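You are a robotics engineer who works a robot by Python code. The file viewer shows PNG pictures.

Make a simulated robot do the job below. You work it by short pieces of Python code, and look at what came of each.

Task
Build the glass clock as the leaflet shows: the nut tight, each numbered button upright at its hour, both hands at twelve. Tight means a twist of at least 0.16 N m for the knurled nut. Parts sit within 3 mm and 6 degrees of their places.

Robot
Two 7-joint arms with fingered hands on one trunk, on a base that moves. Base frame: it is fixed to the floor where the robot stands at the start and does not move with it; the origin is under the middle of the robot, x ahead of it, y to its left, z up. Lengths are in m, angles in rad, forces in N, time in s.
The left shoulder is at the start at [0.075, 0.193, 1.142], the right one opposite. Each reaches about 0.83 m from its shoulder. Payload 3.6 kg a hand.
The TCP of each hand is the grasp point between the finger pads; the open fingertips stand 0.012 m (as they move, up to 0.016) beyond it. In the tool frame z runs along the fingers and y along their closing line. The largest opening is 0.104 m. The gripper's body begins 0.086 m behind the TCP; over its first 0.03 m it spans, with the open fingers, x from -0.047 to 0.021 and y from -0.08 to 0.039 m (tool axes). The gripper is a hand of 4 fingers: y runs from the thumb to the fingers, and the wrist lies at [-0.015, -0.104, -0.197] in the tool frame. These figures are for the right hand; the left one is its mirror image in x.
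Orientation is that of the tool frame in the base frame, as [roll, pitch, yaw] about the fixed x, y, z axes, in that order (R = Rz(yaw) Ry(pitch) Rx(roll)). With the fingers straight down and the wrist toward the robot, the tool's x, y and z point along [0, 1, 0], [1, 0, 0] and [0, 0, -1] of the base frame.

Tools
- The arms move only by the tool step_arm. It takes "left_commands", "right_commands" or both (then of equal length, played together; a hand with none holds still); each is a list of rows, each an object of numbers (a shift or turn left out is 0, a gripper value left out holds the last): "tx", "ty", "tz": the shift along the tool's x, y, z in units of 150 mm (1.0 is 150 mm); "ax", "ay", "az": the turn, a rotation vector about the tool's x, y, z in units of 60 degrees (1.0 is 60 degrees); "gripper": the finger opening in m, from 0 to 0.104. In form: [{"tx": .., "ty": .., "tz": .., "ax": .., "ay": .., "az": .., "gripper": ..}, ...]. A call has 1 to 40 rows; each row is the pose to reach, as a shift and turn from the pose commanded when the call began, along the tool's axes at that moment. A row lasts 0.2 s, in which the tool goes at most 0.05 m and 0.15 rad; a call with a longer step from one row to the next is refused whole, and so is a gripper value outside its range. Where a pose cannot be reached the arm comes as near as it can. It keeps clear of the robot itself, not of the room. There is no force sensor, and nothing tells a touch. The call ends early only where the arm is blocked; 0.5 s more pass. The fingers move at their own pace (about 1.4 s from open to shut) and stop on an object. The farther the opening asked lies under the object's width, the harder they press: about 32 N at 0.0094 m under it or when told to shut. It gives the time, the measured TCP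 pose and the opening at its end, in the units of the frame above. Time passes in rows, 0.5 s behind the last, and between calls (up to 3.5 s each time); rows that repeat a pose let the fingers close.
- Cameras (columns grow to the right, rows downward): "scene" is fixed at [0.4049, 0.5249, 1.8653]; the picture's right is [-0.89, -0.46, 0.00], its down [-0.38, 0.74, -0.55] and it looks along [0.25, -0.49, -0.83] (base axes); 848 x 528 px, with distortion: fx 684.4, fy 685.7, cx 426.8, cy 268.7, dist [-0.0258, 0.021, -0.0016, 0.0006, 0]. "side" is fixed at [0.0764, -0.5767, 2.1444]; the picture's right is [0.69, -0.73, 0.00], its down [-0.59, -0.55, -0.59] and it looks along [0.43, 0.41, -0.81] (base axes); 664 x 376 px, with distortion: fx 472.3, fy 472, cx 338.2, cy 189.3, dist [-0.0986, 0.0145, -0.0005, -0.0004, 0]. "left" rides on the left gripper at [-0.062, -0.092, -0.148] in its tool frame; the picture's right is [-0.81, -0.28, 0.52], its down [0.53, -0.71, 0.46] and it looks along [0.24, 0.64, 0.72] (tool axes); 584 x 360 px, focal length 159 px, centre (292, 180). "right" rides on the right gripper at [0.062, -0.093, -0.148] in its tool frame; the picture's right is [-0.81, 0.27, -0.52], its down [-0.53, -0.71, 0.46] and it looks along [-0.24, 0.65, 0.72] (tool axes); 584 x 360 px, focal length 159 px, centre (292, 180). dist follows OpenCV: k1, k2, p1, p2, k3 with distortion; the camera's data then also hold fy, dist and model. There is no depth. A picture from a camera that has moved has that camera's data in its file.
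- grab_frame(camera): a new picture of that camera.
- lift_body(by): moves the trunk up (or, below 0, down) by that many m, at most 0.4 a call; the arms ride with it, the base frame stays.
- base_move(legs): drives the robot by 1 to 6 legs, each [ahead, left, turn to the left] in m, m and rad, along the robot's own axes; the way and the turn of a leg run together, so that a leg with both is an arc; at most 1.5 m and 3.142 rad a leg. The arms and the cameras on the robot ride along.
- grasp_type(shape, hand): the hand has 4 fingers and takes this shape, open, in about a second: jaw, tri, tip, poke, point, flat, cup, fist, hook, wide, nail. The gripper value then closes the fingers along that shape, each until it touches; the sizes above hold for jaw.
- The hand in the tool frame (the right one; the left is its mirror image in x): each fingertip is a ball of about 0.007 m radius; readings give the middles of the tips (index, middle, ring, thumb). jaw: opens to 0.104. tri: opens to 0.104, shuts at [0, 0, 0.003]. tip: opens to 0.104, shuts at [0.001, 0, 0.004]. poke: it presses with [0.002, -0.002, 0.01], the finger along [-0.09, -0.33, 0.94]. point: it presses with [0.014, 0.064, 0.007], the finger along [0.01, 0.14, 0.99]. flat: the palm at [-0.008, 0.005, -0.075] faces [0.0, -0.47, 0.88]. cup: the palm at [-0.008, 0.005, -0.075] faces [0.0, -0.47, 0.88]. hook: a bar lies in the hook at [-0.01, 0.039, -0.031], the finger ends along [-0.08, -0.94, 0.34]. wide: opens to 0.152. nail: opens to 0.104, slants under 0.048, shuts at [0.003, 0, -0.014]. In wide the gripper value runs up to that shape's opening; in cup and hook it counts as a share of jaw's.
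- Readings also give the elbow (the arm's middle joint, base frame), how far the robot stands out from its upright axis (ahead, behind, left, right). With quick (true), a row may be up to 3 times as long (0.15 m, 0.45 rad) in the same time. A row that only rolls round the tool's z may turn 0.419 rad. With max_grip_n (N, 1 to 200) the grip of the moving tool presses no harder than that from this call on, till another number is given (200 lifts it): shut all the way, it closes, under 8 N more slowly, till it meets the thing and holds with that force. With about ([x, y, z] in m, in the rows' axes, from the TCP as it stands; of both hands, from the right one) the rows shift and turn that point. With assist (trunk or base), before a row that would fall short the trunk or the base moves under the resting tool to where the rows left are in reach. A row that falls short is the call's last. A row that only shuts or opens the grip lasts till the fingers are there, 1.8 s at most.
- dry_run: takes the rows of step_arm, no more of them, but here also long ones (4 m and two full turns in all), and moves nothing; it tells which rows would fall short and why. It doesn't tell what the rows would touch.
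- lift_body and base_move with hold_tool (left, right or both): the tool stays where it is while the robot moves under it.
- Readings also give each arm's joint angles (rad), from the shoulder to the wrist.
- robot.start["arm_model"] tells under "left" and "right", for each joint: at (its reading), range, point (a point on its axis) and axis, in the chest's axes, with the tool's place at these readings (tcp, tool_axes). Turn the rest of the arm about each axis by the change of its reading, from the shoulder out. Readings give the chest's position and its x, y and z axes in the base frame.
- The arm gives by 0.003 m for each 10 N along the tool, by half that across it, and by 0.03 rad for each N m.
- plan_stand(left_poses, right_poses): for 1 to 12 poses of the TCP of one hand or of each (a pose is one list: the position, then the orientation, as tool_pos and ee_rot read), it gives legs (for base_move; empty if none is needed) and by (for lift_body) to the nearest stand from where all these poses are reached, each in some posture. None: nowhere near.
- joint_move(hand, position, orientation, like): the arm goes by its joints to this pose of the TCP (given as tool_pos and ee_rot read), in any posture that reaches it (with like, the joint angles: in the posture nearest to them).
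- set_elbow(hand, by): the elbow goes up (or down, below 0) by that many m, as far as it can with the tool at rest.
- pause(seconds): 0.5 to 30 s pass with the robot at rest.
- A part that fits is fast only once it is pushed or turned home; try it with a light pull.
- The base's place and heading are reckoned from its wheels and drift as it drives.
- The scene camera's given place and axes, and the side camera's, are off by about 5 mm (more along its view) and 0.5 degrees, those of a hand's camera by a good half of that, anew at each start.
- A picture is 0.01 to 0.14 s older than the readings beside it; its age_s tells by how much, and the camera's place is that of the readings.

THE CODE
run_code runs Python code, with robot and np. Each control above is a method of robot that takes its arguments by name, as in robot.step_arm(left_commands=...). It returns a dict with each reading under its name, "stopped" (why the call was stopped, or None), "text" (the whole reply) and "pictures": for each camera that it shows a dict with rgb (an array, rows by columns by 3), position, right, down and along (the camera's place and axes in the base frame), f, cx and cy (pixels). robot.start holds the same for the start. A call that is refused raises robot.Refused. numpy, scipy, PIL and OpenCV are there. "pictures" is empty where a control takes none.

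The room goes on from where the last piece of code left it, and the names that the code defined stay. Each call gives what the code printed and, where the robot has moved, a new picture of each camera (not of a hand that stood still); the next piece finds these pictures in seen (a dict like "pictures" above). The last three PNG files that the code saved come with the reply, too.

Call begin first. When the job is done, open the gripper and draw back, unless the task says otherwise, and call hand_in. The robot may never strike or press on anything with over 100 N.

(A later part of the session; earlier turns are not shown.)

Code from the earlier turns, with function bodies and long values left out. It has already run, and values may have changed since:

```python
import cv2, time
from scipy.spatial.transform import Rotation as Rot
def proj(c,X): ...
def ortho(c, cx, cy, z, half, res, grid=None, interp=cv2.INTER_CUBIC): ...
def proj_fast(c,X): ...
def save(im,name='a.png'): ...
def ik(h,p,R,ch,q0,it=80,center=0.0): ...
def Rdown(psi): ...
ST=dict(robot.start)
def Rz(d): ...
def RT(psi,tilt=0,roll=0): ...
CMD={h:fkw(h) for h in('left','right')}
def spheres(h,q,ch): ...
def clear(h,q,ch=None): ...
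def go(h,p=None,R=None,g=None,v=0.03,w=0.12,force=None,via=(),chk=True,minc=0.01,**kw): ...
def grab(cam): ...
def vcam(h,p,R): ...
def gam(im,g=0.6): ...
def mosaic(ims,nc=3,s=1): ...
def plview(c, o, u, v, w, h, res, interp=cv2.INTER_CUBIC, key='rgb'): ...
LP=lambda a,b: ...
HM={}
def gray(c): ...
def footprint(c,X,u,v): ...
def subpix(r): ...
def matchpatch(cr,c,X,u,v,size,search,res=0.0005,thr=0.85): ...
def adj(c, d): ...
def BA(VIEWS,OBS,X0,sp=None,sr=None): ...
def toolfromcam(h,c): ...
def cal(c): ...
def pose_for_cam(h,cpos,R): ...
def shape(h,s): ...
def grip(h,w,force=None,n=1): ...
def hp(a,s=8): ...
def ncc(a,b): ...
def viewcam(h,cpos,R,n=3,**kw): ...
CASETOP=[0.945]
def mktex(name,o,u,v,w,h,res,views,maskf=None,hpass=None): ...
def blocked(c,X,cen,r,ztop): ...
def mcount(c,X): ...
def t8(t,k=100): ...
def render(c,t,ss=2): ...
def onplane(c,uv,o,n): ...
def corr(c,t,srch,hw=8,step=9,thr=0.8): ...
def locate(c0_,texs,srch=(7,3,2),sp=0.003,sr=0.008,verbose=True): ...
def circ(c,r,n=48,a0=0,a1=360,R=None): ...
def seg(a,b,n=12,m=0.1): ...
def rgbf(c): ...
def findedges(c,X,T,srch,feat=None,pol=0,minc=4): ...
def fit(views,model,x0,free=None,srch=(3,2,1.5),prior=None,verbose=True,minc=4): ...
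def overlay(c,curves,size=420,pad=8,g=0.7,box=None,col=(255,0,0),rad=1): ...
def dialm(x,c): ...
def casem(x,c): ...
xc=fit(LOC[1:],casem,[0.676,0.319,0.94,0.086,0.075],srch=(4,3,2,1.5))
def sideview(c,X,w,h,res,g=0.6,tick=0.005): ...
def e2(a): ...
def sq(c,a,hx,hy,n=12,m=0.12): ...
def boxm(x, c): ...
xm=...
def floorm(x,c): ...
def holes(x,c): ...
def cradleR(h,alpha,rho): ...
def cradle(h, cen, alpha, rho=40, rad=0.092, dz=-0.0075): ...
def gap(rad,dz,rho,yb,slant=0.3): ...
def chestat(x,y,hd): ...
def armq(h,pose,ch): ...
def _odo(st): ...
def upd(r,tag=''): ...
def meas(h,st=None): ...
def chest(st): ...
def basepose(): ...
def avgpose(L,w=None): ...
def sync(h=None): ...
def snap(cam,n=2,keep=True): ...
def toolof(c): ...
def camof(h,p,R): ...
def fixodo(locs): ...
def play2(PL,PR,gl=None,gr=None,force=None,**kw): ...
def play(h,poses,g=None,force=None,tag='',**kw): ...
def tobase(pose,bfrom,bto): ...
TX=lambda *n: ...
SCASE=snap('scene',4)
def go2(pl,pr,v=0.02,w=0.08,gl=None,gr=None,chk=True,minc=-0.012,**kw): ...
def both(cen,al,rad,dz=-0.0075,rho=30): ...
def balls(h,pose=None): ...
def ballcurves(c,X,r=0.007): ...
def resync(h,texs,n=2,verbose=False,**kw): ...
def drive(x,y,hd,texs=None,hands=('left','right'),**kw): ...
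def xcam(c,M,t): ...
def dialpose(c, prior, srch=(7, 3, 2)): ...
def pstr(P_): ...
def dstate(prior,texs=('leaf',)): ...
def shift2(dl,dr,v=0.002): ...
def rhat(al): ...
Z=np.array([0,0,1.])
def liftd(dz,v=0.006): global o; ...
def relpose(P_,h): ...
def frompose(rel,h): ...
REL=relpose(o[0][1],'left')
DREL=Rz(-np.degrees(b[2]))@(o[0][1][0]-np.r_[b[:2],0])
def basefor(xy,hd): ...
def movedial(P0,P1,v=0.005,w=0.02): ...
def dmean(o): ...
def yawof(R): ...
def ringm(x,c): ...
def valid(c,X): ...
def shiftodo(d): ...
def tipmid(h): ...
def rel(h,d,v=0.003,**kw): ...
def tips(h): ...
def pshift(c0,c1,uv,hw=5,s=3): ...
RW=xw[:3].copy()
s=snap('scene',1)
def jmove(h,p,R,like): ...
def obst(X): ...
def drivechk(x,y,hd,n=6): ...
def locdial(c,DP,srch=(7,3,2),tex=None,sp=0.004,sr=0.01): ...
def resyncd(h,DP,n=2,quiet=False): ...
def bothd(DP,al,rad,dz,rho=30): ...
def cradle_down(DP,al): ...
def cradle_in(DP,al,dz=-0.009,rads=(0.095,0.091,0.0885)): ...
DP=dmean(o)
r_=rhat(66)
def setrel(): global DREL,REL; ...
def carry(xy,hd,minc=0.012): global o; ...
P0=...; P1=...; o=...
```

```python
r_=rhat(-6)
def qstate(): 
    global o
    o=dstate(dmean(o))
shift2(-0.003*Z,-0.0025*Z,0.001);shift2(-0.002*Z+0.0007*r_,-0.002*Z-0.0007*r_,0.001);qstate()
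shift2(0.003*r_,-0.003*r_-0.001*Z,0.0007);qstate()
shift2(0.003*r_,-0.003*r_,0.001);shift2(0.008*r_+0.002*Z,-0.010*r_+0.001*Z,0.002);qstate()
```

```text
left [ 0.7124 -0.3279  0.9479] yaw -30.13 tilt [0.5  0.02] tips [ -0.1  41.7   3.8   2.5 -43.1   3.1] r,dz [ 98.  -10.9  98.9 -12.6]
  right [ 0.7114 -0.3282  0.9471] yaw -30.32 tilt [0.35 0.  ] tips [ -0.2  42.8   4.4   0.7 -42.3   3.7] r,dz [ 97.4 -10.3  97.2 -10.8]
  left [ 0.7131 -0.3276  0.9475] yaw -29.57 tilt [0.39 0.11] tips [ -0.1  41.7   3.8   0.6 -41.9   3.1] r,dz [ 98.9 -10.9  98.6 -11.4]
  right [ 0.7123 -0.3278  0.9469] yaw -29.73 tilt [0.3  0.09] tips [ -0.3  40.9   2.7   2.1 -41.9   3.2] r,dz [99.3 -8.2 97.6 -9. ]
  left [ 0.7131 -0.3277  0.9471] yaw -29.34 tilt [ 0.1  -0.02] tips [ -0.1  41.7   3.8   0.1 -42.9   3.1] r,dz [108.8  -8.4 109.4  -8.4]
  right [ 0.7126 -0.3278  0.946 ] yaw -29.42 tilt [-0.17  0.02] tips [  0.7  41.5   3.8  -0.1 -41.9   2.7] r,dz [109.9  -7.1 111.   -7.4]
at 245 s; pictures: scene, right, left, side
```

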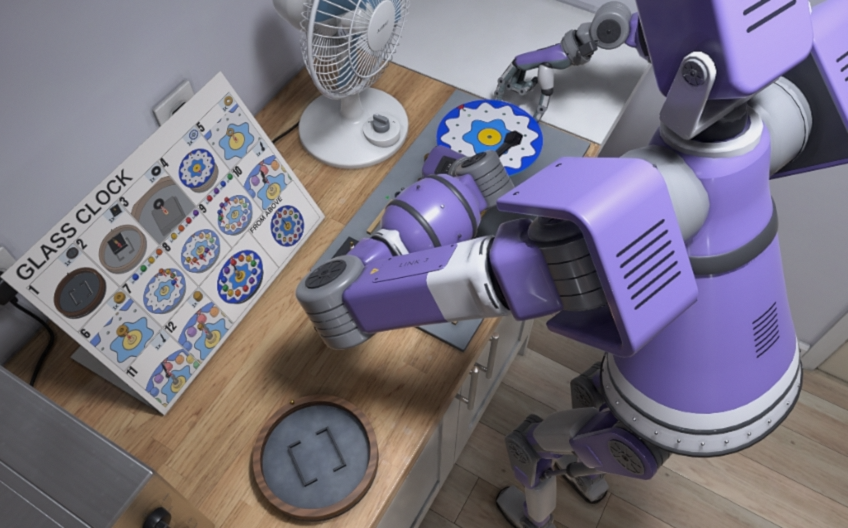

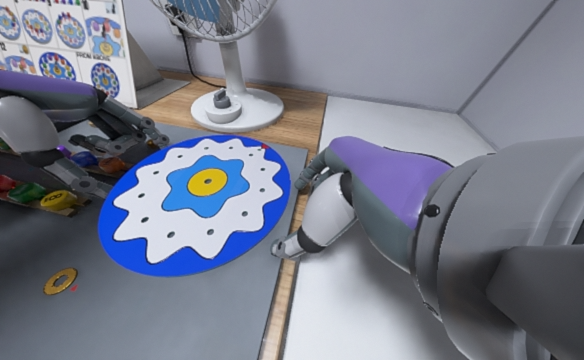

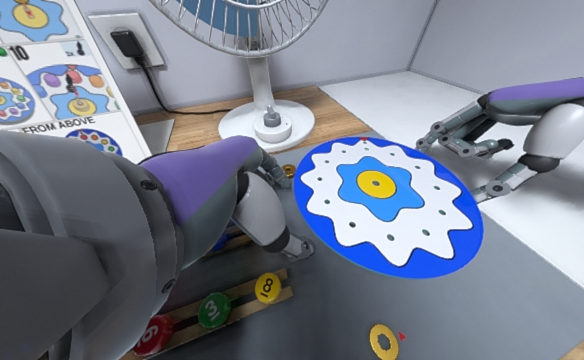

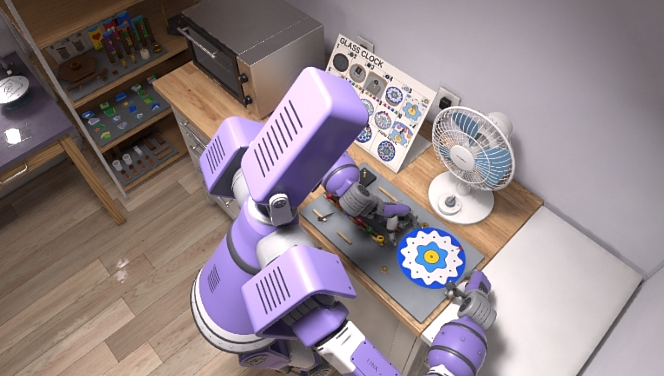

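```python
DBARS=dmean(o);DBARS=(np.r_[DBARS[0][:2],0.9468],Rz(yawof(DBARS[1])))
shift2(0.03*Z,0.03*Z,0.006);shift2(0.10*Z,0.10*Z,0.025)
CASETOP[0]=0.95
print(drivechk(0.22,0.10,0));drive(0.22,0.10,0,texs=TX('leaf'))
go('right',[0.66,-0.2,1.12],RT(0,10))
shape('left','tri')
V=[]
for p,R in(([0.72,0.36,1.03],RT(-10,-10)),([0.71,0.30,1.02],RT(-60,-10)),([0.69,0.39,1.04],RT(35,-10))):
    go('left',p,R,g=0.07);V.append(locate(snap('left',3),TX('leaf','counter')))
s=snap('scene',4)
xc=fit(V+[s],casem,xc,free=[0,1,2,3,4])
save(np.hstack([gam(ortho(c,xc[0],xc[1],0.9285,0.045,0.0002,0.01)) for c in V]))
```

```text
(0.082, 'fan/fing')
odo fix [[0.4, -2.4, -2.0], [-0.8, -1.1, 0.2]] [-0.42 -0.47]
base [ 0.2208  0.095  -0.0039]
left {'leaf': 227, 'counter': 124} d(mm,mrad) [-0.   1.1  0.5  5.8 -1.  -1.3] sd [0.22 0.19 0.12 0.55 0.44 0.36] res 0.39
left {'leaf': 131, 'counter': 71} d(mm,mrad) [ 0.3  0.4 -0.3 -1.3 -2.2 -2.5] sd [0.43 0.23 0.26 0.57 1.07 0.38] res 0.45
Traceback (most recent call last):
  File "code69", line 10, in <module>
    go('left',p,R,g=0.07);V.append(locate(snap('left',3),TX('leaf','counter')))
    ~~^^^^^^^^^^^^^^^^^^^
  File "code9", line 80, in go
    if c['err']>0.004 or c['room'][0]<minc or c['other'][0]<0.0: raise RuntimeError(str(c))
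                                                                 ^^^^^^^^^^^^^^^^^^^^^^^^^^
RuntimeError: {'err': np.float64(0.0), 'room': (0.008, 'oven/fing'), 'other': (0.388, 'cam/cam'), 'q': array([ 1.59,  1.14, -1.34,  2.  ,  1.01, -1.56,  1.45]), 'margin': 0.45}
at 258 s; pictures: scene, right, left, side
```

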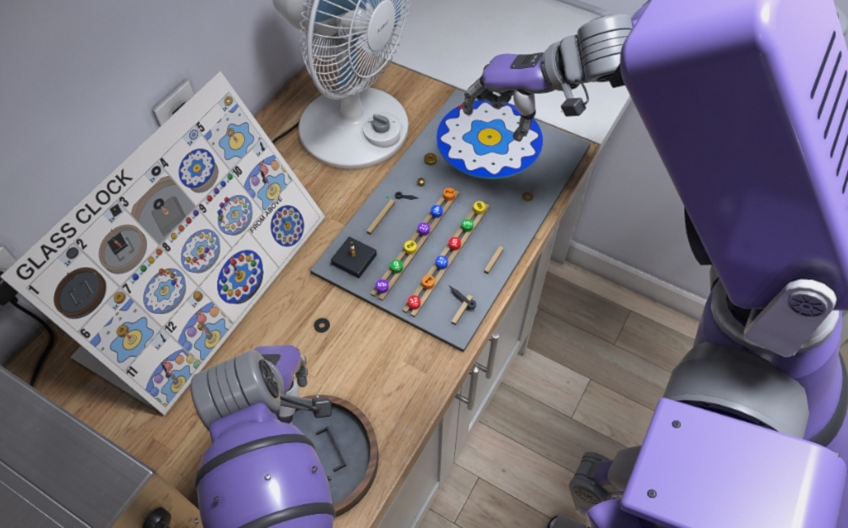

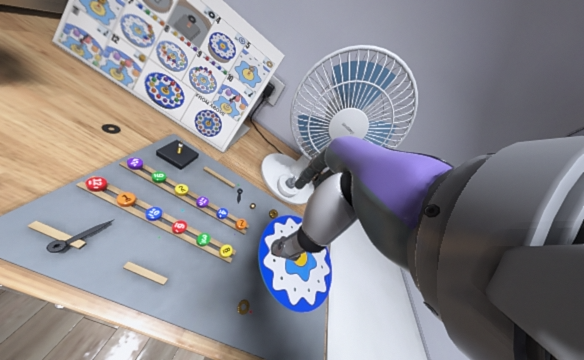

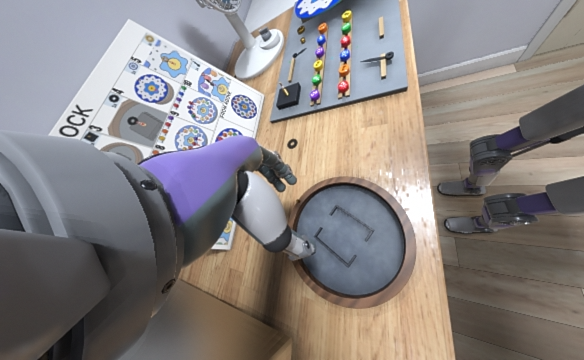

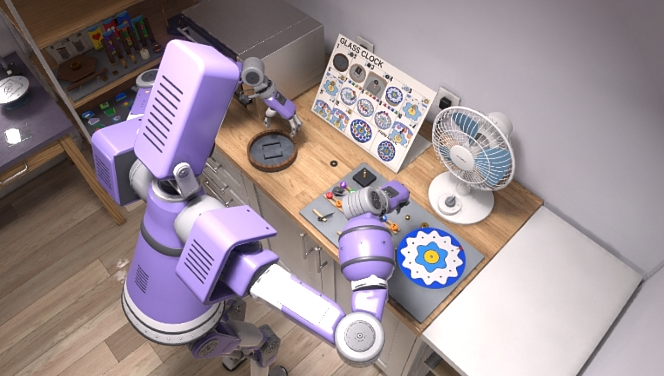

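```python
def fullclear(h,q,others,ch=None):
    ch=ch or chest(ST);X,rr,nm=spheres(h,q,ch);ob=obst(X)
    room=min((float((d-rr).min()),k) for k,d in ob.items())
    oth=min([float((np.linalg.norm(X[:,None]-Y[None],axis=2)-rr[:,None]-r2[None]).min()) for Y,r2 in others] or [1])
    return room,oth
def findobs(h,T,azs,els,ds,workposes=(),q0=None,top=5,minroom=0.02,minoth=0.04,ch=None):
    T=np.array(T,float);ch=ch or chest(ST);o_='left' if h=='right' else 'right';others=[]
    for P_ in workposes:
        q,e,m=ik(o_,*P_,ch,ST[o_+'_joint angles'],center=0.05);others.append(spheres(o_,q,ch)[:2])
    q0=np.array(ST[h+'_joint angles'] if q0 is None else q0);sg=1 if h=='right' else -1;res=[]
    for az in azs:
      for el in els:
        for d in ds:
          cp=T-d*np.array([np.cos(np.radians(el))*np.cos(np.radians(az)),np.cos(np.radians(el))*np.sin(np.radians(az)),-np.sin(np.radians(el))])
          for dpsi in(15,30,45):
            for tilt in(25,40,55):
              for roll in(0,-20):
                R=RT(az-sg*dpsi,tilt,sg*roll);p=pose_for_cam(h,cp,R);v=vcam(h,p,R);uv=proj_fast(v,T)[0]
                u=uv[0] if h=='right' else 583-uv[0]
                if not(60<u<250 and 50<uv[1]<310): continue
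                q,e,m=ik(h,p,R,ch,q0,it=40,center=0.08)
                if e>0.001 or m<0.12: continue
                room,oth=fullclear(h,q,others,ch)
                if room[0]<minroom or oth<minoth or p[2]<0.975: continue
                res.append((d/(1+((uv-[292,180])**2).sum()/159**2)**0.6-0.3*min(room[0],0.04),az,el,d,(az-sg*dpsi,tilt,sg*roll),p,R,uv.round(0),round(room[0],3),room[1],round(oth,3),round(float(m),2)))
    res.sort(key=lambda r:r[0])
    for r in res[:top]:print(r[1:6],r[7:])
    return res
WP=[(np.array([0.676,0.318,0.94]),RT(-34.5)),(np.array([0.676,0.318,1.0]),RT(-34.5))]
t0=time.time();res=findobs('right',[0.676,0.318,0.935],(60,75,90),(30,40),(0.16,0.19),WP,top=10);print(time.time()-t0)
```

```text
(90, 30, 0.16, (60, 55, 0), array([0.8172, 0.3   , 1.006 ])) (array([ 61., 227.]), 0.035, 'mat', 0.041, 0.31)
(90, 40, 0.19, (60, 25, -20), array([0.8376, 0.2342, 0.9892])) (array([ 61., 100.]), 0.086, 'leaflet', 0.062, 0.16)
(90, 30, 0.19, (60, 55, 0), array([0.8172, 0.274 , 1.021 ])) (array([ 61., 227.]), 0.042, 'mat', 0.056, 0.33)
(90, 40, 0.19, (75, 40, -20), array([0.8195, 0.2865, 1.0263])) (array([ 70., 180.]), 0.088, 'case', 0.042, 0.27)
(90, 40, 0.19, (60, 40, 0), array([0.813 , 0.2858, 1.0032])) (array([101., 217.]), 0.084, 'case', 0.046, 0.41)
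(90, 30, 0.19, (75, 40, -20), array([0.8195, 0.2675, 0.9991])) (array([109., 144.]), 0.072, 'mat', 0.043, 0.26)
(90, 30, 0.19, (60, 40, 0), array([0.813 , 0.2668, 0.976 ])) (array([122., 176.]), 0.054, 'mat', 0.054, 0.41)
1.9139721393585205
at 258 s; pictures: none, as the robot has not moved
```

```python
OBS1=(np.array([0.813,0.2858,1.0032]),RT(60,40,0))
shape('right','fist');go('right',[0.64,-0.25,1.12],RT(0,10))
go('left',[0.802,0.04,1.0],RT(-2.5,0),via=[([0.74,0.2,1.06],RT(-20,0))],g=0.072,minc=0)
c=resync('left',TX('leaf','counter'));print(tips('left'),ST['left_fingertips'][1])
xm2=fit([c],boxm,xm,free=[0,1,3],prior=[.01,.01,.01,.1,.01,.01,.01])
go('left',[xm[0],xm[1],0.99],RT(np.degrees(xm[3]),0),chk=False);go('left',[xm[0],xm[1],0.955],None,v=0.01,chk=False)
c2=resync('left',TX('leaf','counter'))
save(np.hstack([overlay(c,boxm(xm2,c),450,pad=20),overlay(c2,boxm(xm2,c2),450,pad=20)]))
```

```text
left err mm [ 0.2  1.9 -0.5] deg [ 0.11 -0.05 -0.02] sd [0.2  0.33 0.12]
[ -8.6  42.8   3.3  -0.3 -44.2   3.1] [0.0089, 0.0429, 0.0043]
fit [0.80199, 0.00882, 0.9373, -0.04417, 0.02756, 0.02769, 0.01392] sd(mm) [0.09 0.1  5.12] res 0.06 n 48
left err mm [-0.2 -0.8 -0.1] deg [-0.03 -0.27  0.08] sd [0.13 0.27 0.11]
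at 265 s; pictures: scene, right, left, side, a.png
```

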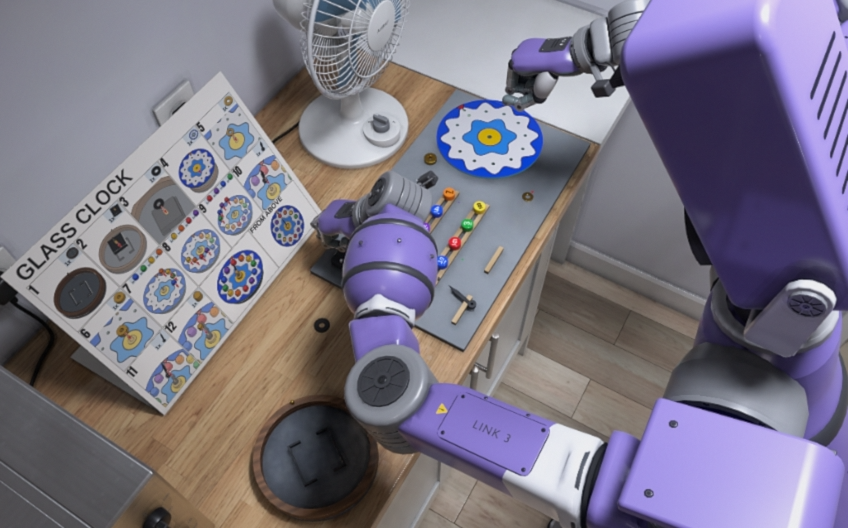

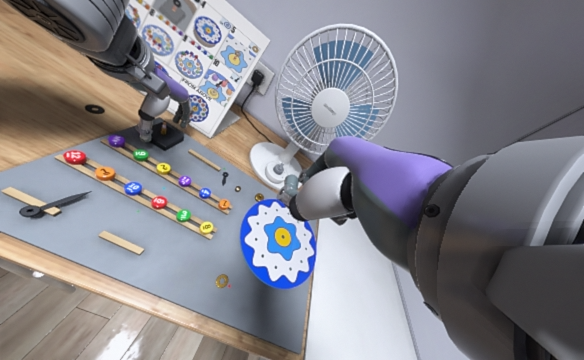

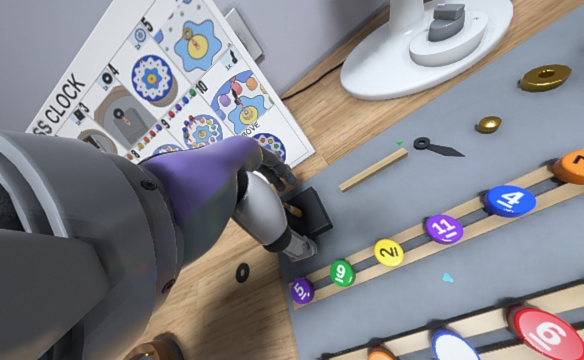

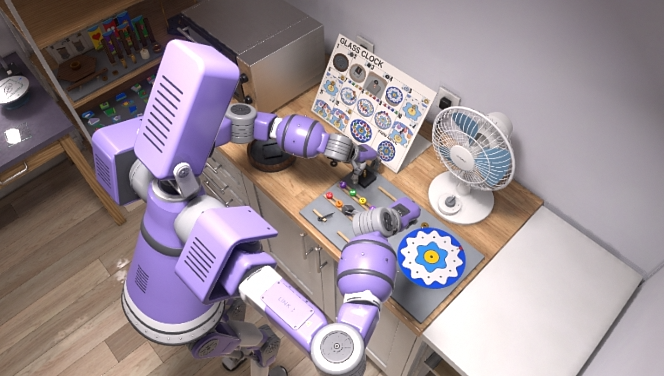

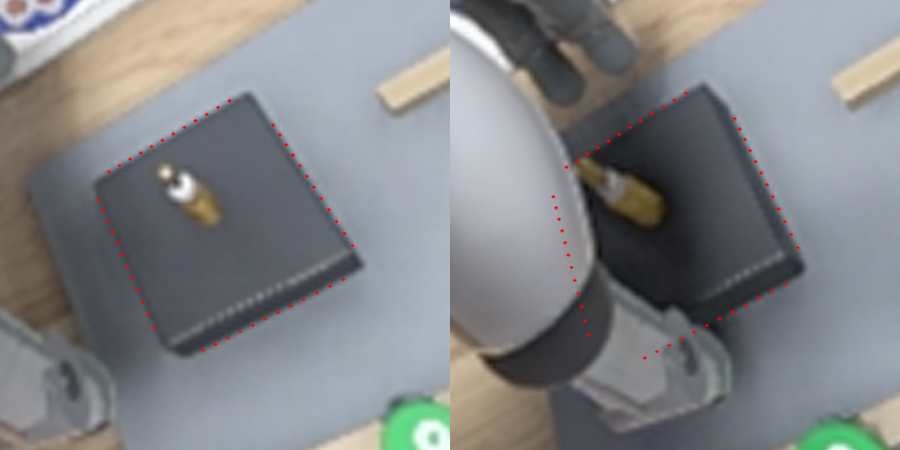

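```python
go('left',[xm[0]+0.0005,xm[1],0.9365],RT(np.degrees(xm[3]),0),v=0.005,chk=False)
c=resync('left',TX('leaf','counter'))
grip('left',0.045,force=15);upd(robot.pause(seconds=0.7));print(ST['left_grip_width'],ST['left_fingertips'])
rel('left',[0,0,0.02],v=0.005);rel('left',[0,0,0.05],v=0.015);print(ST['left_grip_width'])
go('left',[0.676,0.318,1.0],RT(-34.5),via=[([0.76,0.14,1.01],RT(-15))],v=0.02,minc=0)
go('right',*OBS1,via=[([0.72,0.0,1.10],RT(30,25)),([0.81,0.25,1.05],RT(58,38))])
cl=locate(snap('left',3),TX('leaf','counter'));cr=locate(snap('right',3),TX('leaf','counter'))
```

```text
left err mm [-0.6 -0.8  0.7] deg [-0.21  0.24  0.03] sd [0.1  0.23 0.12]
0.0502 [[-0.0092, 0.0324, 0.0042], [0.0088, 0.0339, 0.0038], [0.0248, -0.0044, -0.0655], [0.0006, -0.0327, 0.004]]
0.0502
left {'leaf': 119, 'counter': 62} d(mm,mrad) [ 0.1  0.3 -0.3  0.   1.   0.6] sd [0.47 0.26 0.27 0.61 1.05 0.41] res 0.44
right {'leaf': 59, 'counter': 12} d(mm,mrad) [-1.   1.1 -0.9 -0.4  0.6 -1.8] sd [1.4  1.37 1.02 5.26 4.56 4.11] res 0.34
at 279 s; pictures: scene, right, left, side
```

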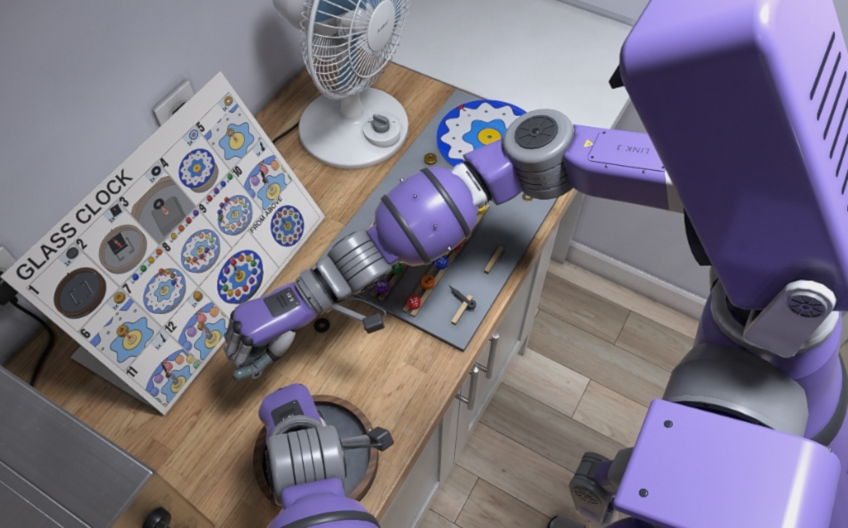

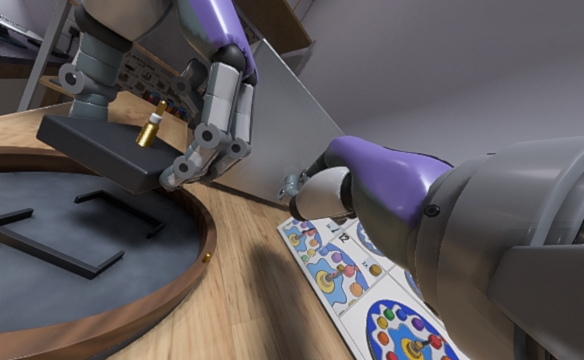

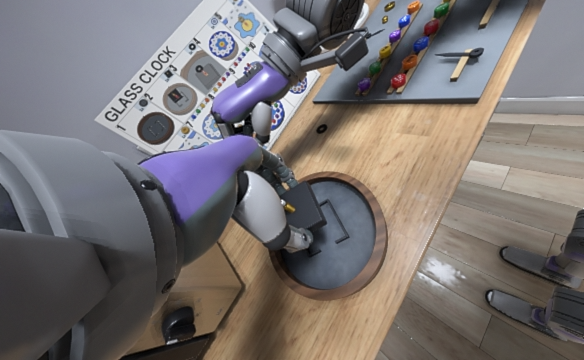

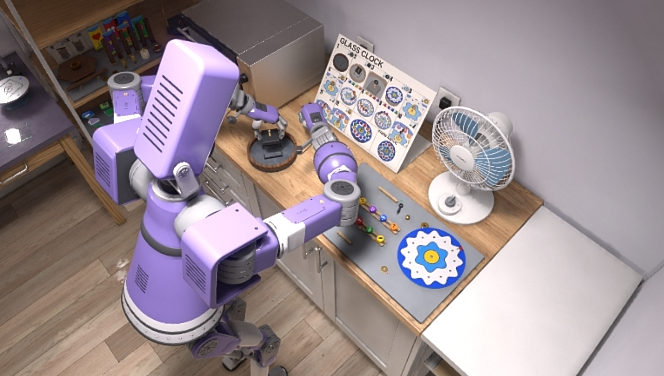

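```python
CAMK=('position','right','down','along','f','fy','cx','cy','dist','name')
def fitj(views,model,x0,free=None,srch=(3,2,1.5),prior=None,verbose=True,minc=4,fixed=()):
    # like fit, but every hand view may also shift within its own covariance; model(x,c) gets c['i']
    x00=np.array(x0,float);nx=len(x00);free=list(range(nx)) if free is None else list(free)
    pr=np.full(nx,0.02) if prior is None else np.array(prior,float)
    mv=[i for i,c in enumerate(views) if c['name'] in HM and i not in fixed];nf=len(free)
    Pi=np.zeros((nf+6*len(mv),)*2);Pi[:nf,:nf]=np.diag(1/pr[free]**2)
    for k,i in enumerate(mv):
        C=views[i]['cov'] if views[i].get('ok') else np.diag(np.array([.0012]*3+[.004]*3)**2)
        Pi[nf+6*k:nf+6*k+6,nf+6*k:nf+6*k+6]=np.linalg.inv(C)
    light=[dict({k:v for k,v in c.items() if k in CAMK},i=i,tag=c.get('tag')) for i,c in enumerate(views)]
    def unpack(z):
        x=x00.copy();x[free]+=z[:nf];cs=list(light)
        for k,i in enumerate(mv):cs[i]=adj(light[i],z[nf+6*k:nf+6*k+6])
        return x,cs
    z=np.zeros(len(Pi))
    for s in srch:
        x,cs=unpack(z);full=[dict(v,**{k:c[k] for k in('position','right','down','along')},i=c['i']) for v,c in zip(views,cs)]
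        for c in cs:c['ref']=np.array(c['position'])
        refs=[c['ref'] for c in cs]
        for c,r in zip(full,refs):c['ref']=r
        Dd=[[findedges(c,cu[0],cu[1],s,*cu[2:4],minc=minc) for cu in model(x,c)] for c in full]
        def f(z,only=None):
            x,cs=unpack(z);out=[]
            for c,dd,r in zip(cs,Dd,refs):
                if only is not None and c['i']!=only: out.append(None);continue
                c['ref']=r;cu=model(x,c)
                if not cu: out.append(np.zeros(0));continue
                uv=proj_fast(c,np.vstack([k[0] for k in cu]));out.append((((uv-np.vstack([d[0] for d in dd]))*np.vstack([d[1] for d in dd])).sum(1))[np.concatenate([d[2] for d in dd])])
            return out
        for it in range(3):
            E=f(z);e=np.concatenate(E);J=[]
            for k in range(len(z)):
                only=None if k<nf else mv[(k-nf)//6];E2=f(z+np.eye(len(z))[k]*1e-5,only)
                J.append((np.concatenate([a if a is not None else b for a,b in zip(E2,E)])-e)/1e-5)
            J=np.array(J).T
            for _ in range(3):
                e2_=e if _==0 else e+J@dz
                sg=max(0.12,np.median(np.abs(e2_))*1.5);w=1/(1+(e2_/sg)**2)/max(sg,0.2)**2/2
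                Hs=J.T@(J*w[:,None])+Pi;dz=-np.linalg.solve(Hs,J.T@(e*w)+Pi@z)
            z=z+dz
    x,cs=unpack(z);C=np.linalg.inv(Hs);out=[]
    for i,(v,c) in enumerate(zip(views,cs)):
        o_=dict(v,**{k:c[k] for k in('position','right','down','along')},i=i);o_['ref']=o_['position']
        if i in mv:k=nf+6*mv.index(i);o_['cov']=C[k:k+6,k:k+6];o_['ok']=True
        out.append(o_)
    fitj.sd=np.sqrt(np.diag(C))[:nf];fitj.res=np.median(np.abs(e))
    if verbose:print('fitj',x.round(5).tolist(),'sd',(fitj.sd*1e3).round(2),'res',fitj.res.round(2),len(e))
    return x,out
def cpos(c): return c.get('ref',c['position'])
def bracketm(x,c):
    # x: cx,cy,rim z,Ro,Ri,yaw,a,b,ztop,zfloor
    u=e2(x[5]);v=e2(x[5]+np.pi/2);C=np.array([x[0],x[1],0]);out=[]
    for n,t,spans in((v,u,[(-0.025,0.025,10)]),(-v,u,[(-0.025,0.025,10)]),(u,v,[(-0.025,-0.014,3),(0.014,0.025,3)]),(-u,v,[(-0.025,-0.014,3),(0.014,0.025,3)])):
        dd=(cpos(c)-C)@n-0.03
        if abs(dd)/(cpos(c)[2]-0.925)<0.35: continue
        d=x[7] if dd>0 else x[6]
        for a,b,k in spans:
            for z in(x[8],x[9]): out.append(seg(C+n*d+t*a+[0,0,z],C+n*d+t*b+[0,0,z],k,0.05))
    return out
def casefull(x,c): return casem(x,c)+bracketm(x,c)
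xcb=np.r_[xc[:5],np.radians(-34.5),0.0287,0.031,0.9285,0.9225]
xcb,VV=fitj(V+[SCASE,cl,cr],casefull,xcb,prior=[.005]*5+[.05]+[.005]*4,srch=(3,2,1.2,1.0))
print(np.degrees(xcb[5]))
save(mosaic([overlay(c,casefull(xcb,c),450,box=[*proj(c,xcb[:3]-[0,0,0.012])[0],w_]) for c,w_ in((VV[0],110),(VV[1],100),(VV[4],220))],3))
```

```text
fitj [0.67629, 0.31851, 0.93934, 0.08592, 0.07601, -0.59193, 0.02921, 0.03088, 0.92802, 0.92165] sd [0.06 0.06 0.21 0.06 0.05 2.06 0.21 0.13 0.35 0.36] res 0.12 671
-33.914906917619476
at 279 s; pictures: a.png
```

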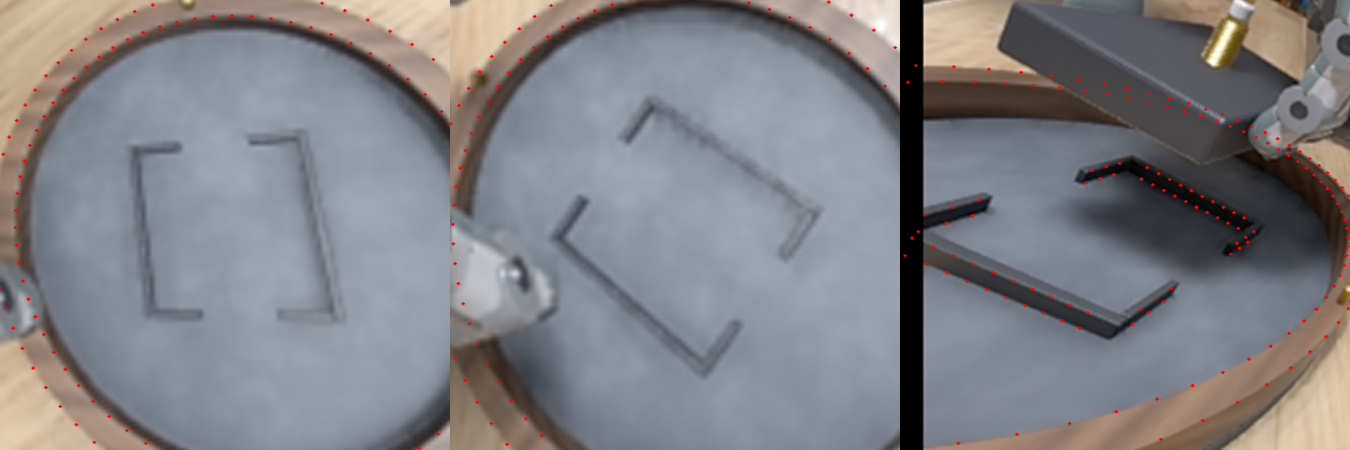

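```python
def xf(curves,p,R): return [(p+cu[0]@R.T,cu[1]@R.T,*cu[2:]) for cu in curves]
def loc(c,p,R): return {'position':R.T@(cpos(c)-p),'name':c['name']}
def cylsil(c,z0,z1,r,n=6,ctr=(0,0)):
    d=np.r_[np.array(ctr)-cpos(c)[:2],0];d/=np.linalg.norm(d);u=np.array([d[1],-d[0],0]);C=np.r_[ctr,0]
    return [seg(C+s*u*r+[0,0,z0],C+s*u*r+[0,0,z1],n,0.0) for s in(-1,1)]
def movlocal(c): return boxm(np.array([0,0,-0.0005,0,0.0276,0.0276,0.0142]),c)+cylsil(c,0.003,0.015,0.004)+cylsil(c,0.025,0.031,0.0018,3)
def poser(P0,local):
    # model of a rigid part: x = shift (3) and turn (3) in the world, from pose P0
    def get(x): return P0[0]+x[:3],Rot.from_rotvec(x[3:6]).as_matrix()@P0[1]
    def m(x,c):
        p,R=get(x);return xf(local(loc(c,p,R)),p,R)
    m.get=get;return m
def casefix(x,c): return casefull(xcb,c)
def fitpart(views,P0,local,static=None,srch=(3,2,1.2),prior=(.003,.003,.003,.05,.05,.05),free=None,minc=4):
    m=poser(P0,local);mm=m if static is None else (lambda x,c:m(x,c)+static(x,c))
    x,vv=fitj(views,mm,np.zeros(6),prior=prior,srch=srch,verbose=False,free=free,minc=minc)
    P_=m.get(x);print('part',pstr(P_),'sd',(fitj.sd*1e3).round(2),'res',fitj.res.round(2));return P_,vv,[m(x,c) for c in vv]
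def inhand(P_,c):
    p,R=toolof(c);return R.T@(P_[0]-p),R.T@P_[1]
def handfor(P_,G): 
    R=P_[1]@G[1].T;return P_[0]-R@G[0],R
def partat(T,G): return T[0]+T[1]@G[0],T[1]@G[1]
G=(np.array([0,0,-0.0007]),Rdown(0).T)
PM,vv,cv_=fitpart([cl,VV[4]],partat(toolof(cl),G),movlocal,casefix)
G=inhand(PM,vv[0]);CMD['left']=toolof(vv[0]);print(G[0])
ims=[overlay(c,k,400,pad=15) for c,k in zip(vv,cv_)]
YC=np.degrees(xcb[5])
go('left',*handfor((np.r_[xcb[:2],0.9377+0.010],Rz(YC)),G),v=0.008,chk=False)
cl=locate(snap('left',3),TX('leaf','counter'),verbose=False);cr=snap('right',3);cr.update({k:vv[1][k] for k in('position','right','down','along','cov','ok')})
PM,vv,cv_=fitpart([cl,cr],partat(toolof(cl),G),movlocal,casefix)
save(mosaic(ims+[overlay(c,k,400,pad=15) for c,k in zip(vv,cv_)],4))
```

```text
part [0.6779 0.3178 1.0007] yaw -35.25 tilt [-0.12 -1.66] sd [0.06 0.1  0.08 2.54 2.2  4.31] res 0.13
[ 0.0011  0.0007 -0.0005]
part [0.6779 0.3177 0.9479] yaw -34.05 tilt [-0.89 -0.67] sd [0.07 0.12 0.13 4.61 3.67 4.84] res 0.2
at 281 s; pictures: scene, left, side, a.png
```

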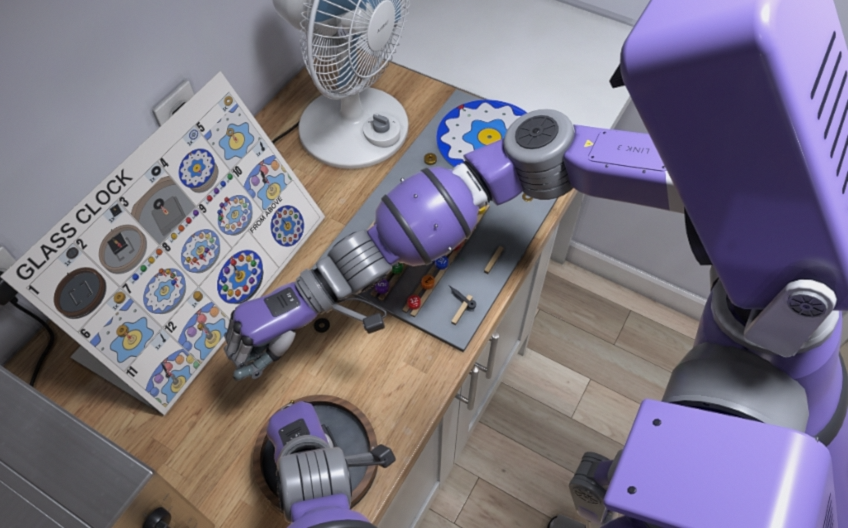

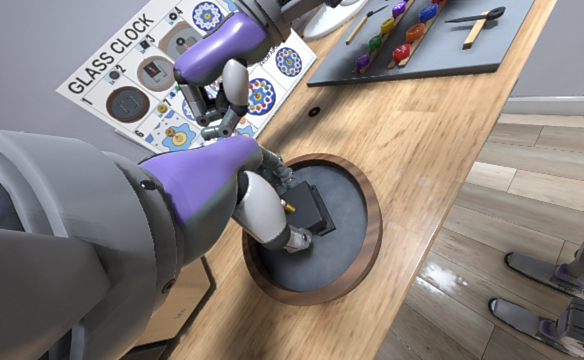

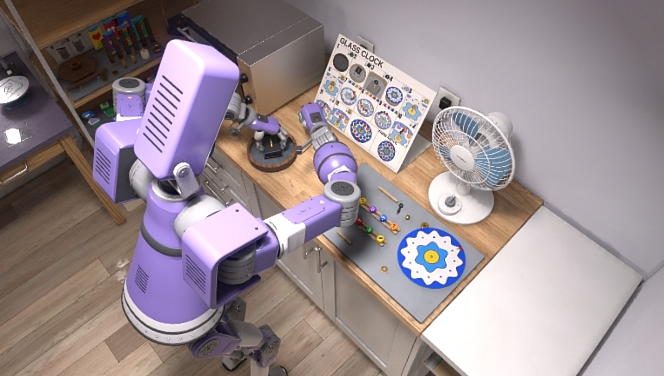

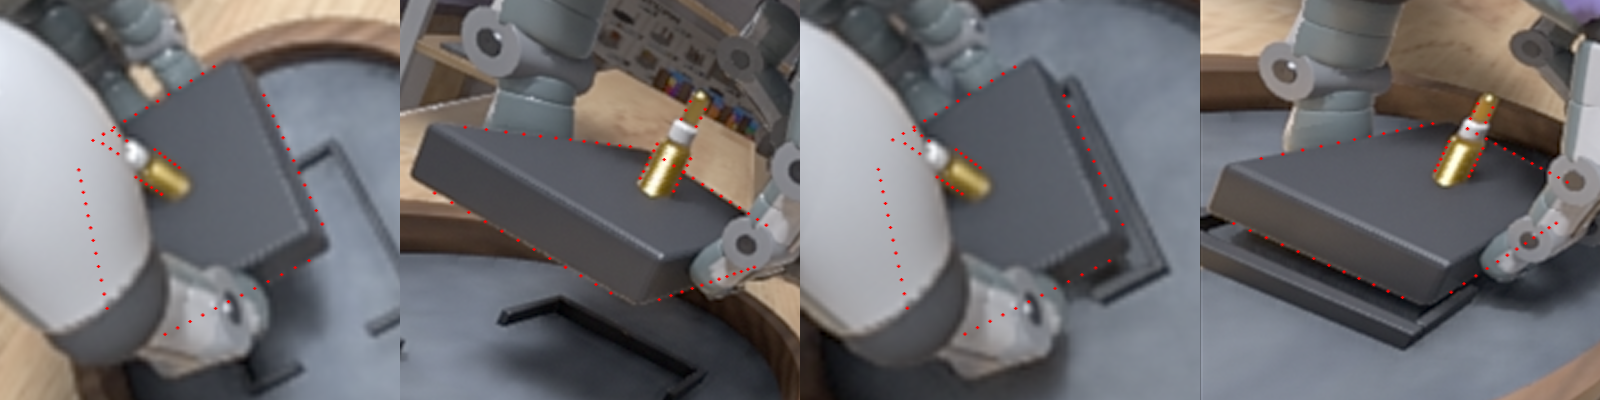

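```python
CROBS=vv[1]
def look2(n=2):
    cl=locate(snap('left',n),TX('leaf','counter'),verbose=False);cr=snap('right',n);cr.update({k:CROBS[k] for k in('position','right','down','along')});cr['cov']=CROBS['cov']+np.diag(np.array([2e-4]*3+[5e-4]*3)**2);cr['ok']=True
    return cl,cr
def measm():
    global PM,vv,cv_
    cl,cr=look2();PM,vv,cv_=fitpart([cl,cr],partat(toolof(cl),G),movlocal,casefix,srch=(2,1.2),prior=(.002,.002,.002,.01,.01,.01));return PM
for dz in(-0.001,-0.001):
    e=xcb[:2]-PM[0][:2];rel('left',[*e,dz]);measm()
e=xcb[:2]-PM[0][:2];print(e*1e3)
if np.abs(e).max()<0.0008:
    for k in range(3):
        e=xcb[:2]-PM[0][:2];rel('left',[*(0.5*e),-0.0028],v=0.001);measm();print(CMD['left'][0],ST['left_grip_width'])
save(mosaic([overlay(c,k,500,pad=15) for c,k in zip(vv,cv_)],2))
```

```text
part [0.6762 0.319  0.9469] yaw -33.73 tilt [-0.95 -0.33] sd [0.07 0.09 0.11 3.67 2.67 3.31] res 0.15
part [0.6759 0.3187 0.9468] yaw -33.88 tilt [-0.97 -0.24] sd [0.07 0.1  0.11 3.76 2.82 3.37] res 0.14
[ 0.3387 -0.2306]
part [0.6762 0.3174 0.9434] yaw -34.07 tilt [-0.01  0.52] sd [0.07 0.1  0.12 4.05 3.23 3.64] res 0.16
[0.6738 0.3181 0.9425] 0.0502
part [0.6762 0.3185 0.9422] yaw -34.09 tilt [0.04 0.62] sd [0.07 0.1  0.11 3.71 3.13 3.49] res 0.14
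[0.6738 0.3186 0.9397] 0.0502
part [0.6763 0.3183 0.9382] yaw -33.98 tilt [-0.05  0.13] sd [0.07 0.09 0.11 3.66 3.15 3.44] res 0.15
[0.6739 0.3187 0.9369] 0.0502
at 285 s; pictures: scene, left, side, a.png
```

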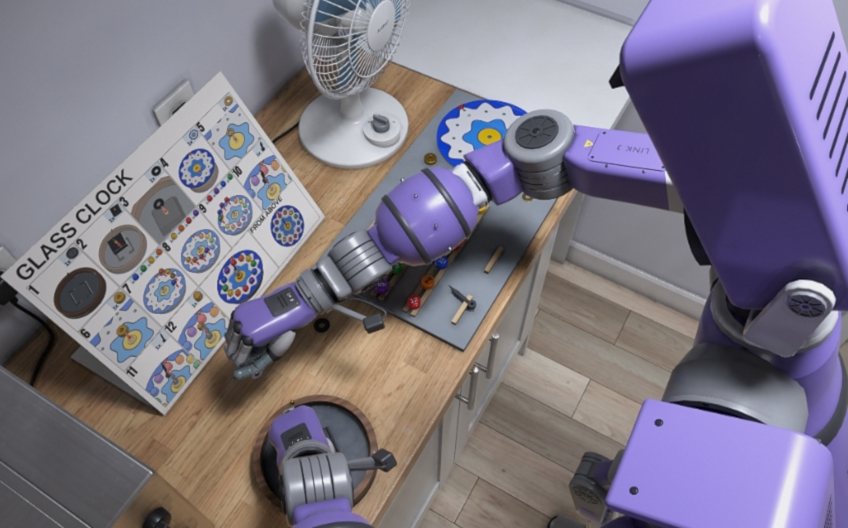

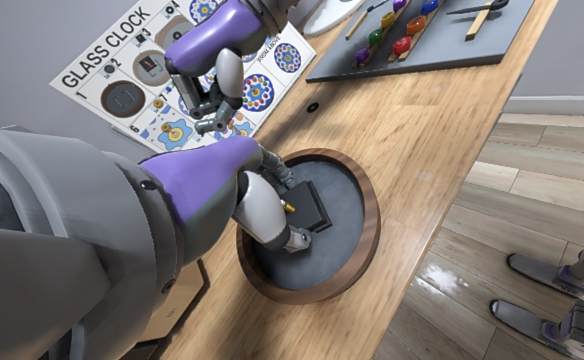

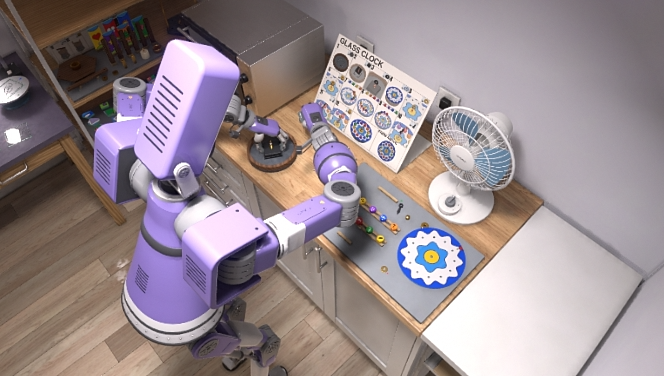

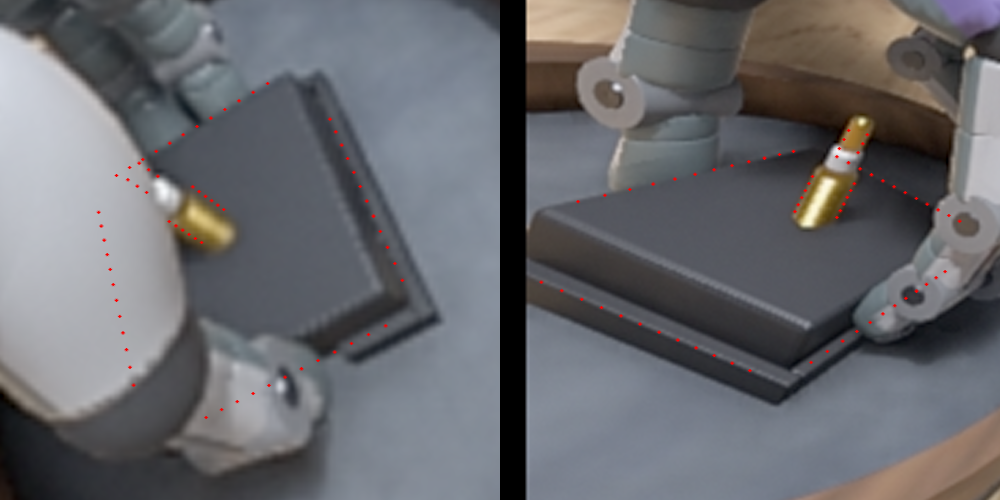

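```python
rel('left',[0,0,-0.002],v=0.001);measm()
grip('left',0.066);rel('left',[0,0,0.025],v=0.005);grip('left',0.028,force=15)
c=resync('left',TX('leaf','counter'));print(ST['left_fingertips'])
go('left',[*xcb[:2],0.953],RT(YC),v=0.003,chk=False)
for k in range(3):
    rel('left',[0,0,-0.0025],v=0.001);c=locate(snap('left',1),TX('leaf','counter'),verbose=False);print(CMD['left'][0][2].round(4),toolof(c)[0])
rel('left',[0,0,0.04],v=0.008)
go('left',[0.70,0.33,1.03],RT(-30),chk=False)
def movin(c): 
    out=[]
    for cu,i in zip(sq([0,0,-0.0005],0,0.0276,0.0276),range(4)):
        if (cpos(c)-cu[0].mean(0))@e2(np.pi/2*(i+1))<0: out.append(cu)
    return out+cylsil(c,0.003,0.015,0.004)+cylsil(c,0.025,0.031,0.0018,3)
cl,cr=look2(3);PM,vv,cv_=fitpart([cl,cr],(np.r_[xcb[:2],0.9377],Rz(YC)),movin,casefix,srch=(2,1.2),prior=(.002,.002,.002,.01,.01,.01))
save(mosaic([overlay(c,k,500,pad=25) for c,k in zip(vv,cv_)],2))
```

```text
part [0.6762 0.3185 0.938 ] yaw -34.15 tilt [-0.38  0.26] sd [0.06 0.08 0.1  3.24 2.78 3.24] res 0.12
left err mm [0.7 0.3 0.4] deg [ 0.09 -0.3   0.18] sd [0.39 0.23 0.27]
[[-0.0084, 0.0209, 0.0041], [0.0088, 0.0212, 0.0038], [0.0245, -0.0076, -0.055], [-0.0001, -0.0222, 0.0026]]
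0.9505 [0.6765 0.319  0.9514]
0.948 [0.6766 0.318  0.9501]
0.9455 [0.6765 0.3181 0.9504]
part [0.6762 0.3186 0.9378] yaw -34.06 tilt [-0.21 -0.04] sd [0.06 0.14 0.14 4.87 2.35 4.66] res 0.11
at 295 s; pictures: scene, left, side, a.png
```

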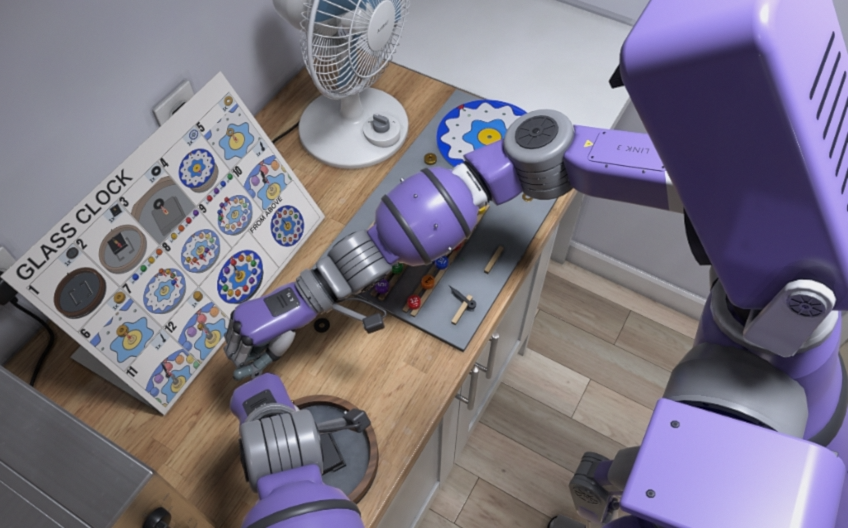

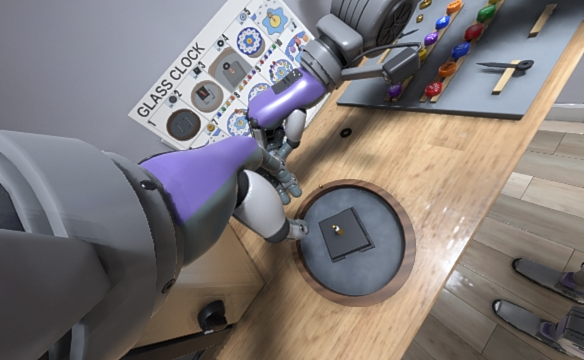

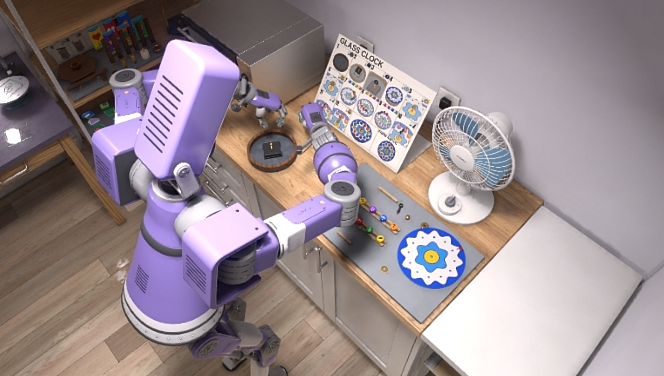

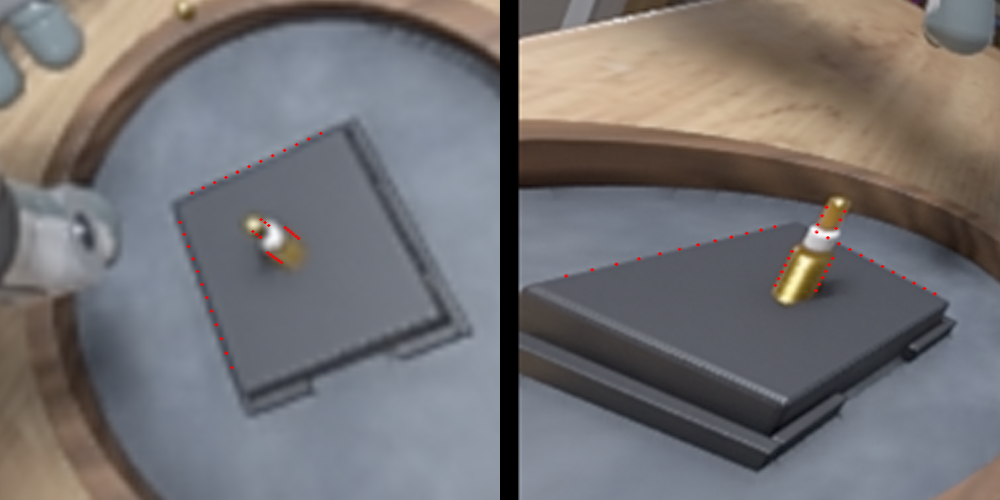

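```python
SH=np.array([0.6762,0.3186]);ZMOV=0.9378;CASETOP[0]=0.975
RPARK=(np.array([0.68,-0.17,1.12]),RT(10,15))
def obs_out(): go('right',*RPARK,via=[([0.81,0.25,1.06],RT(58,38)),([0.74,0.02,1.11],RT(30,25))],minc=0.005)
def obs_in(P_=None):
    P_=P_ or OBS1;go('right',*P_,via=[([0.74,0.02,1.11],RT(30,25)),(P_[0]+[0,-0.03,0.05],P_[1])],minc=0.005)
obs_out();shape('left','nail')
R_=RT(-15);off=R_@[-0.003,-0.0005,0]
go('left',RW-off+[0,0,0.035],R_,g=0.034,via=[([0.75,0.2,1.03],R_)],chk=False)
c=resync('left',TX('leaf','counter'));xw=fit([c],ringm,[*RW,0.013,0.0039],free=[0,1])
go('left',np.r_[xw[:2],0.9085]-off,R_,v=0.006,chk=False)
c=resync('left',TX('leaf','counter'));xw=fit([c],ringm,xw,free=[0,1])
go('left',np.r_[xw[:2],0.9025]-off,R_,v=0.002,chk=False)
c=locate(snap('left',2),TX('leaf','counter'),verbose=False);p,R=toolof(c);print(p,R.T@(xw[:3]-p))
grip('left',0.0,force=5);upd(robot.pause(seconds=0.5));print(ST['left_grip_width'],tips('left'))
rel('left',[0,0,0.016],v=0.004);rel('left',[0,0,0.03],v=0.008);print(ST['left_grip_width'],tips('left'))
c=snap('left',2);save(overlay(c,[],400,box=[292,208,70],g=0.6))
```

```text
left err mm [-0.9 -0.  -1.5] deg [ 0.22  0.44 -0.37] sd [0.14 0.22 0.11]
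fit [0.78824, 0.13381, 0.9105, 0.013, 0.0039] sd(mm) [0.12 0.14] res 0.14 n 34
left err mm [-0.3 -0.9  2.2] deg [-0.3   0.1   0.18] sd [0.12 0.2  0.11]
fit [0.78842, 0.13384, 0.9105, 0.013, 0.0039] sd(mm) [0.16 0.14] res 0.19 n 35
[0.7908 0.1365 0.9033] [-0.0032 -0.0016 -0.0072]
0.02 [ -3.   17.3 -14.2  -1.6 -18.6 -14.8]
0.0186 [ -2.7  16.3 -12.9  -2.2 -19.7 -14.9]
at 310 s; pictures: scene, right, left, side, a.png
```

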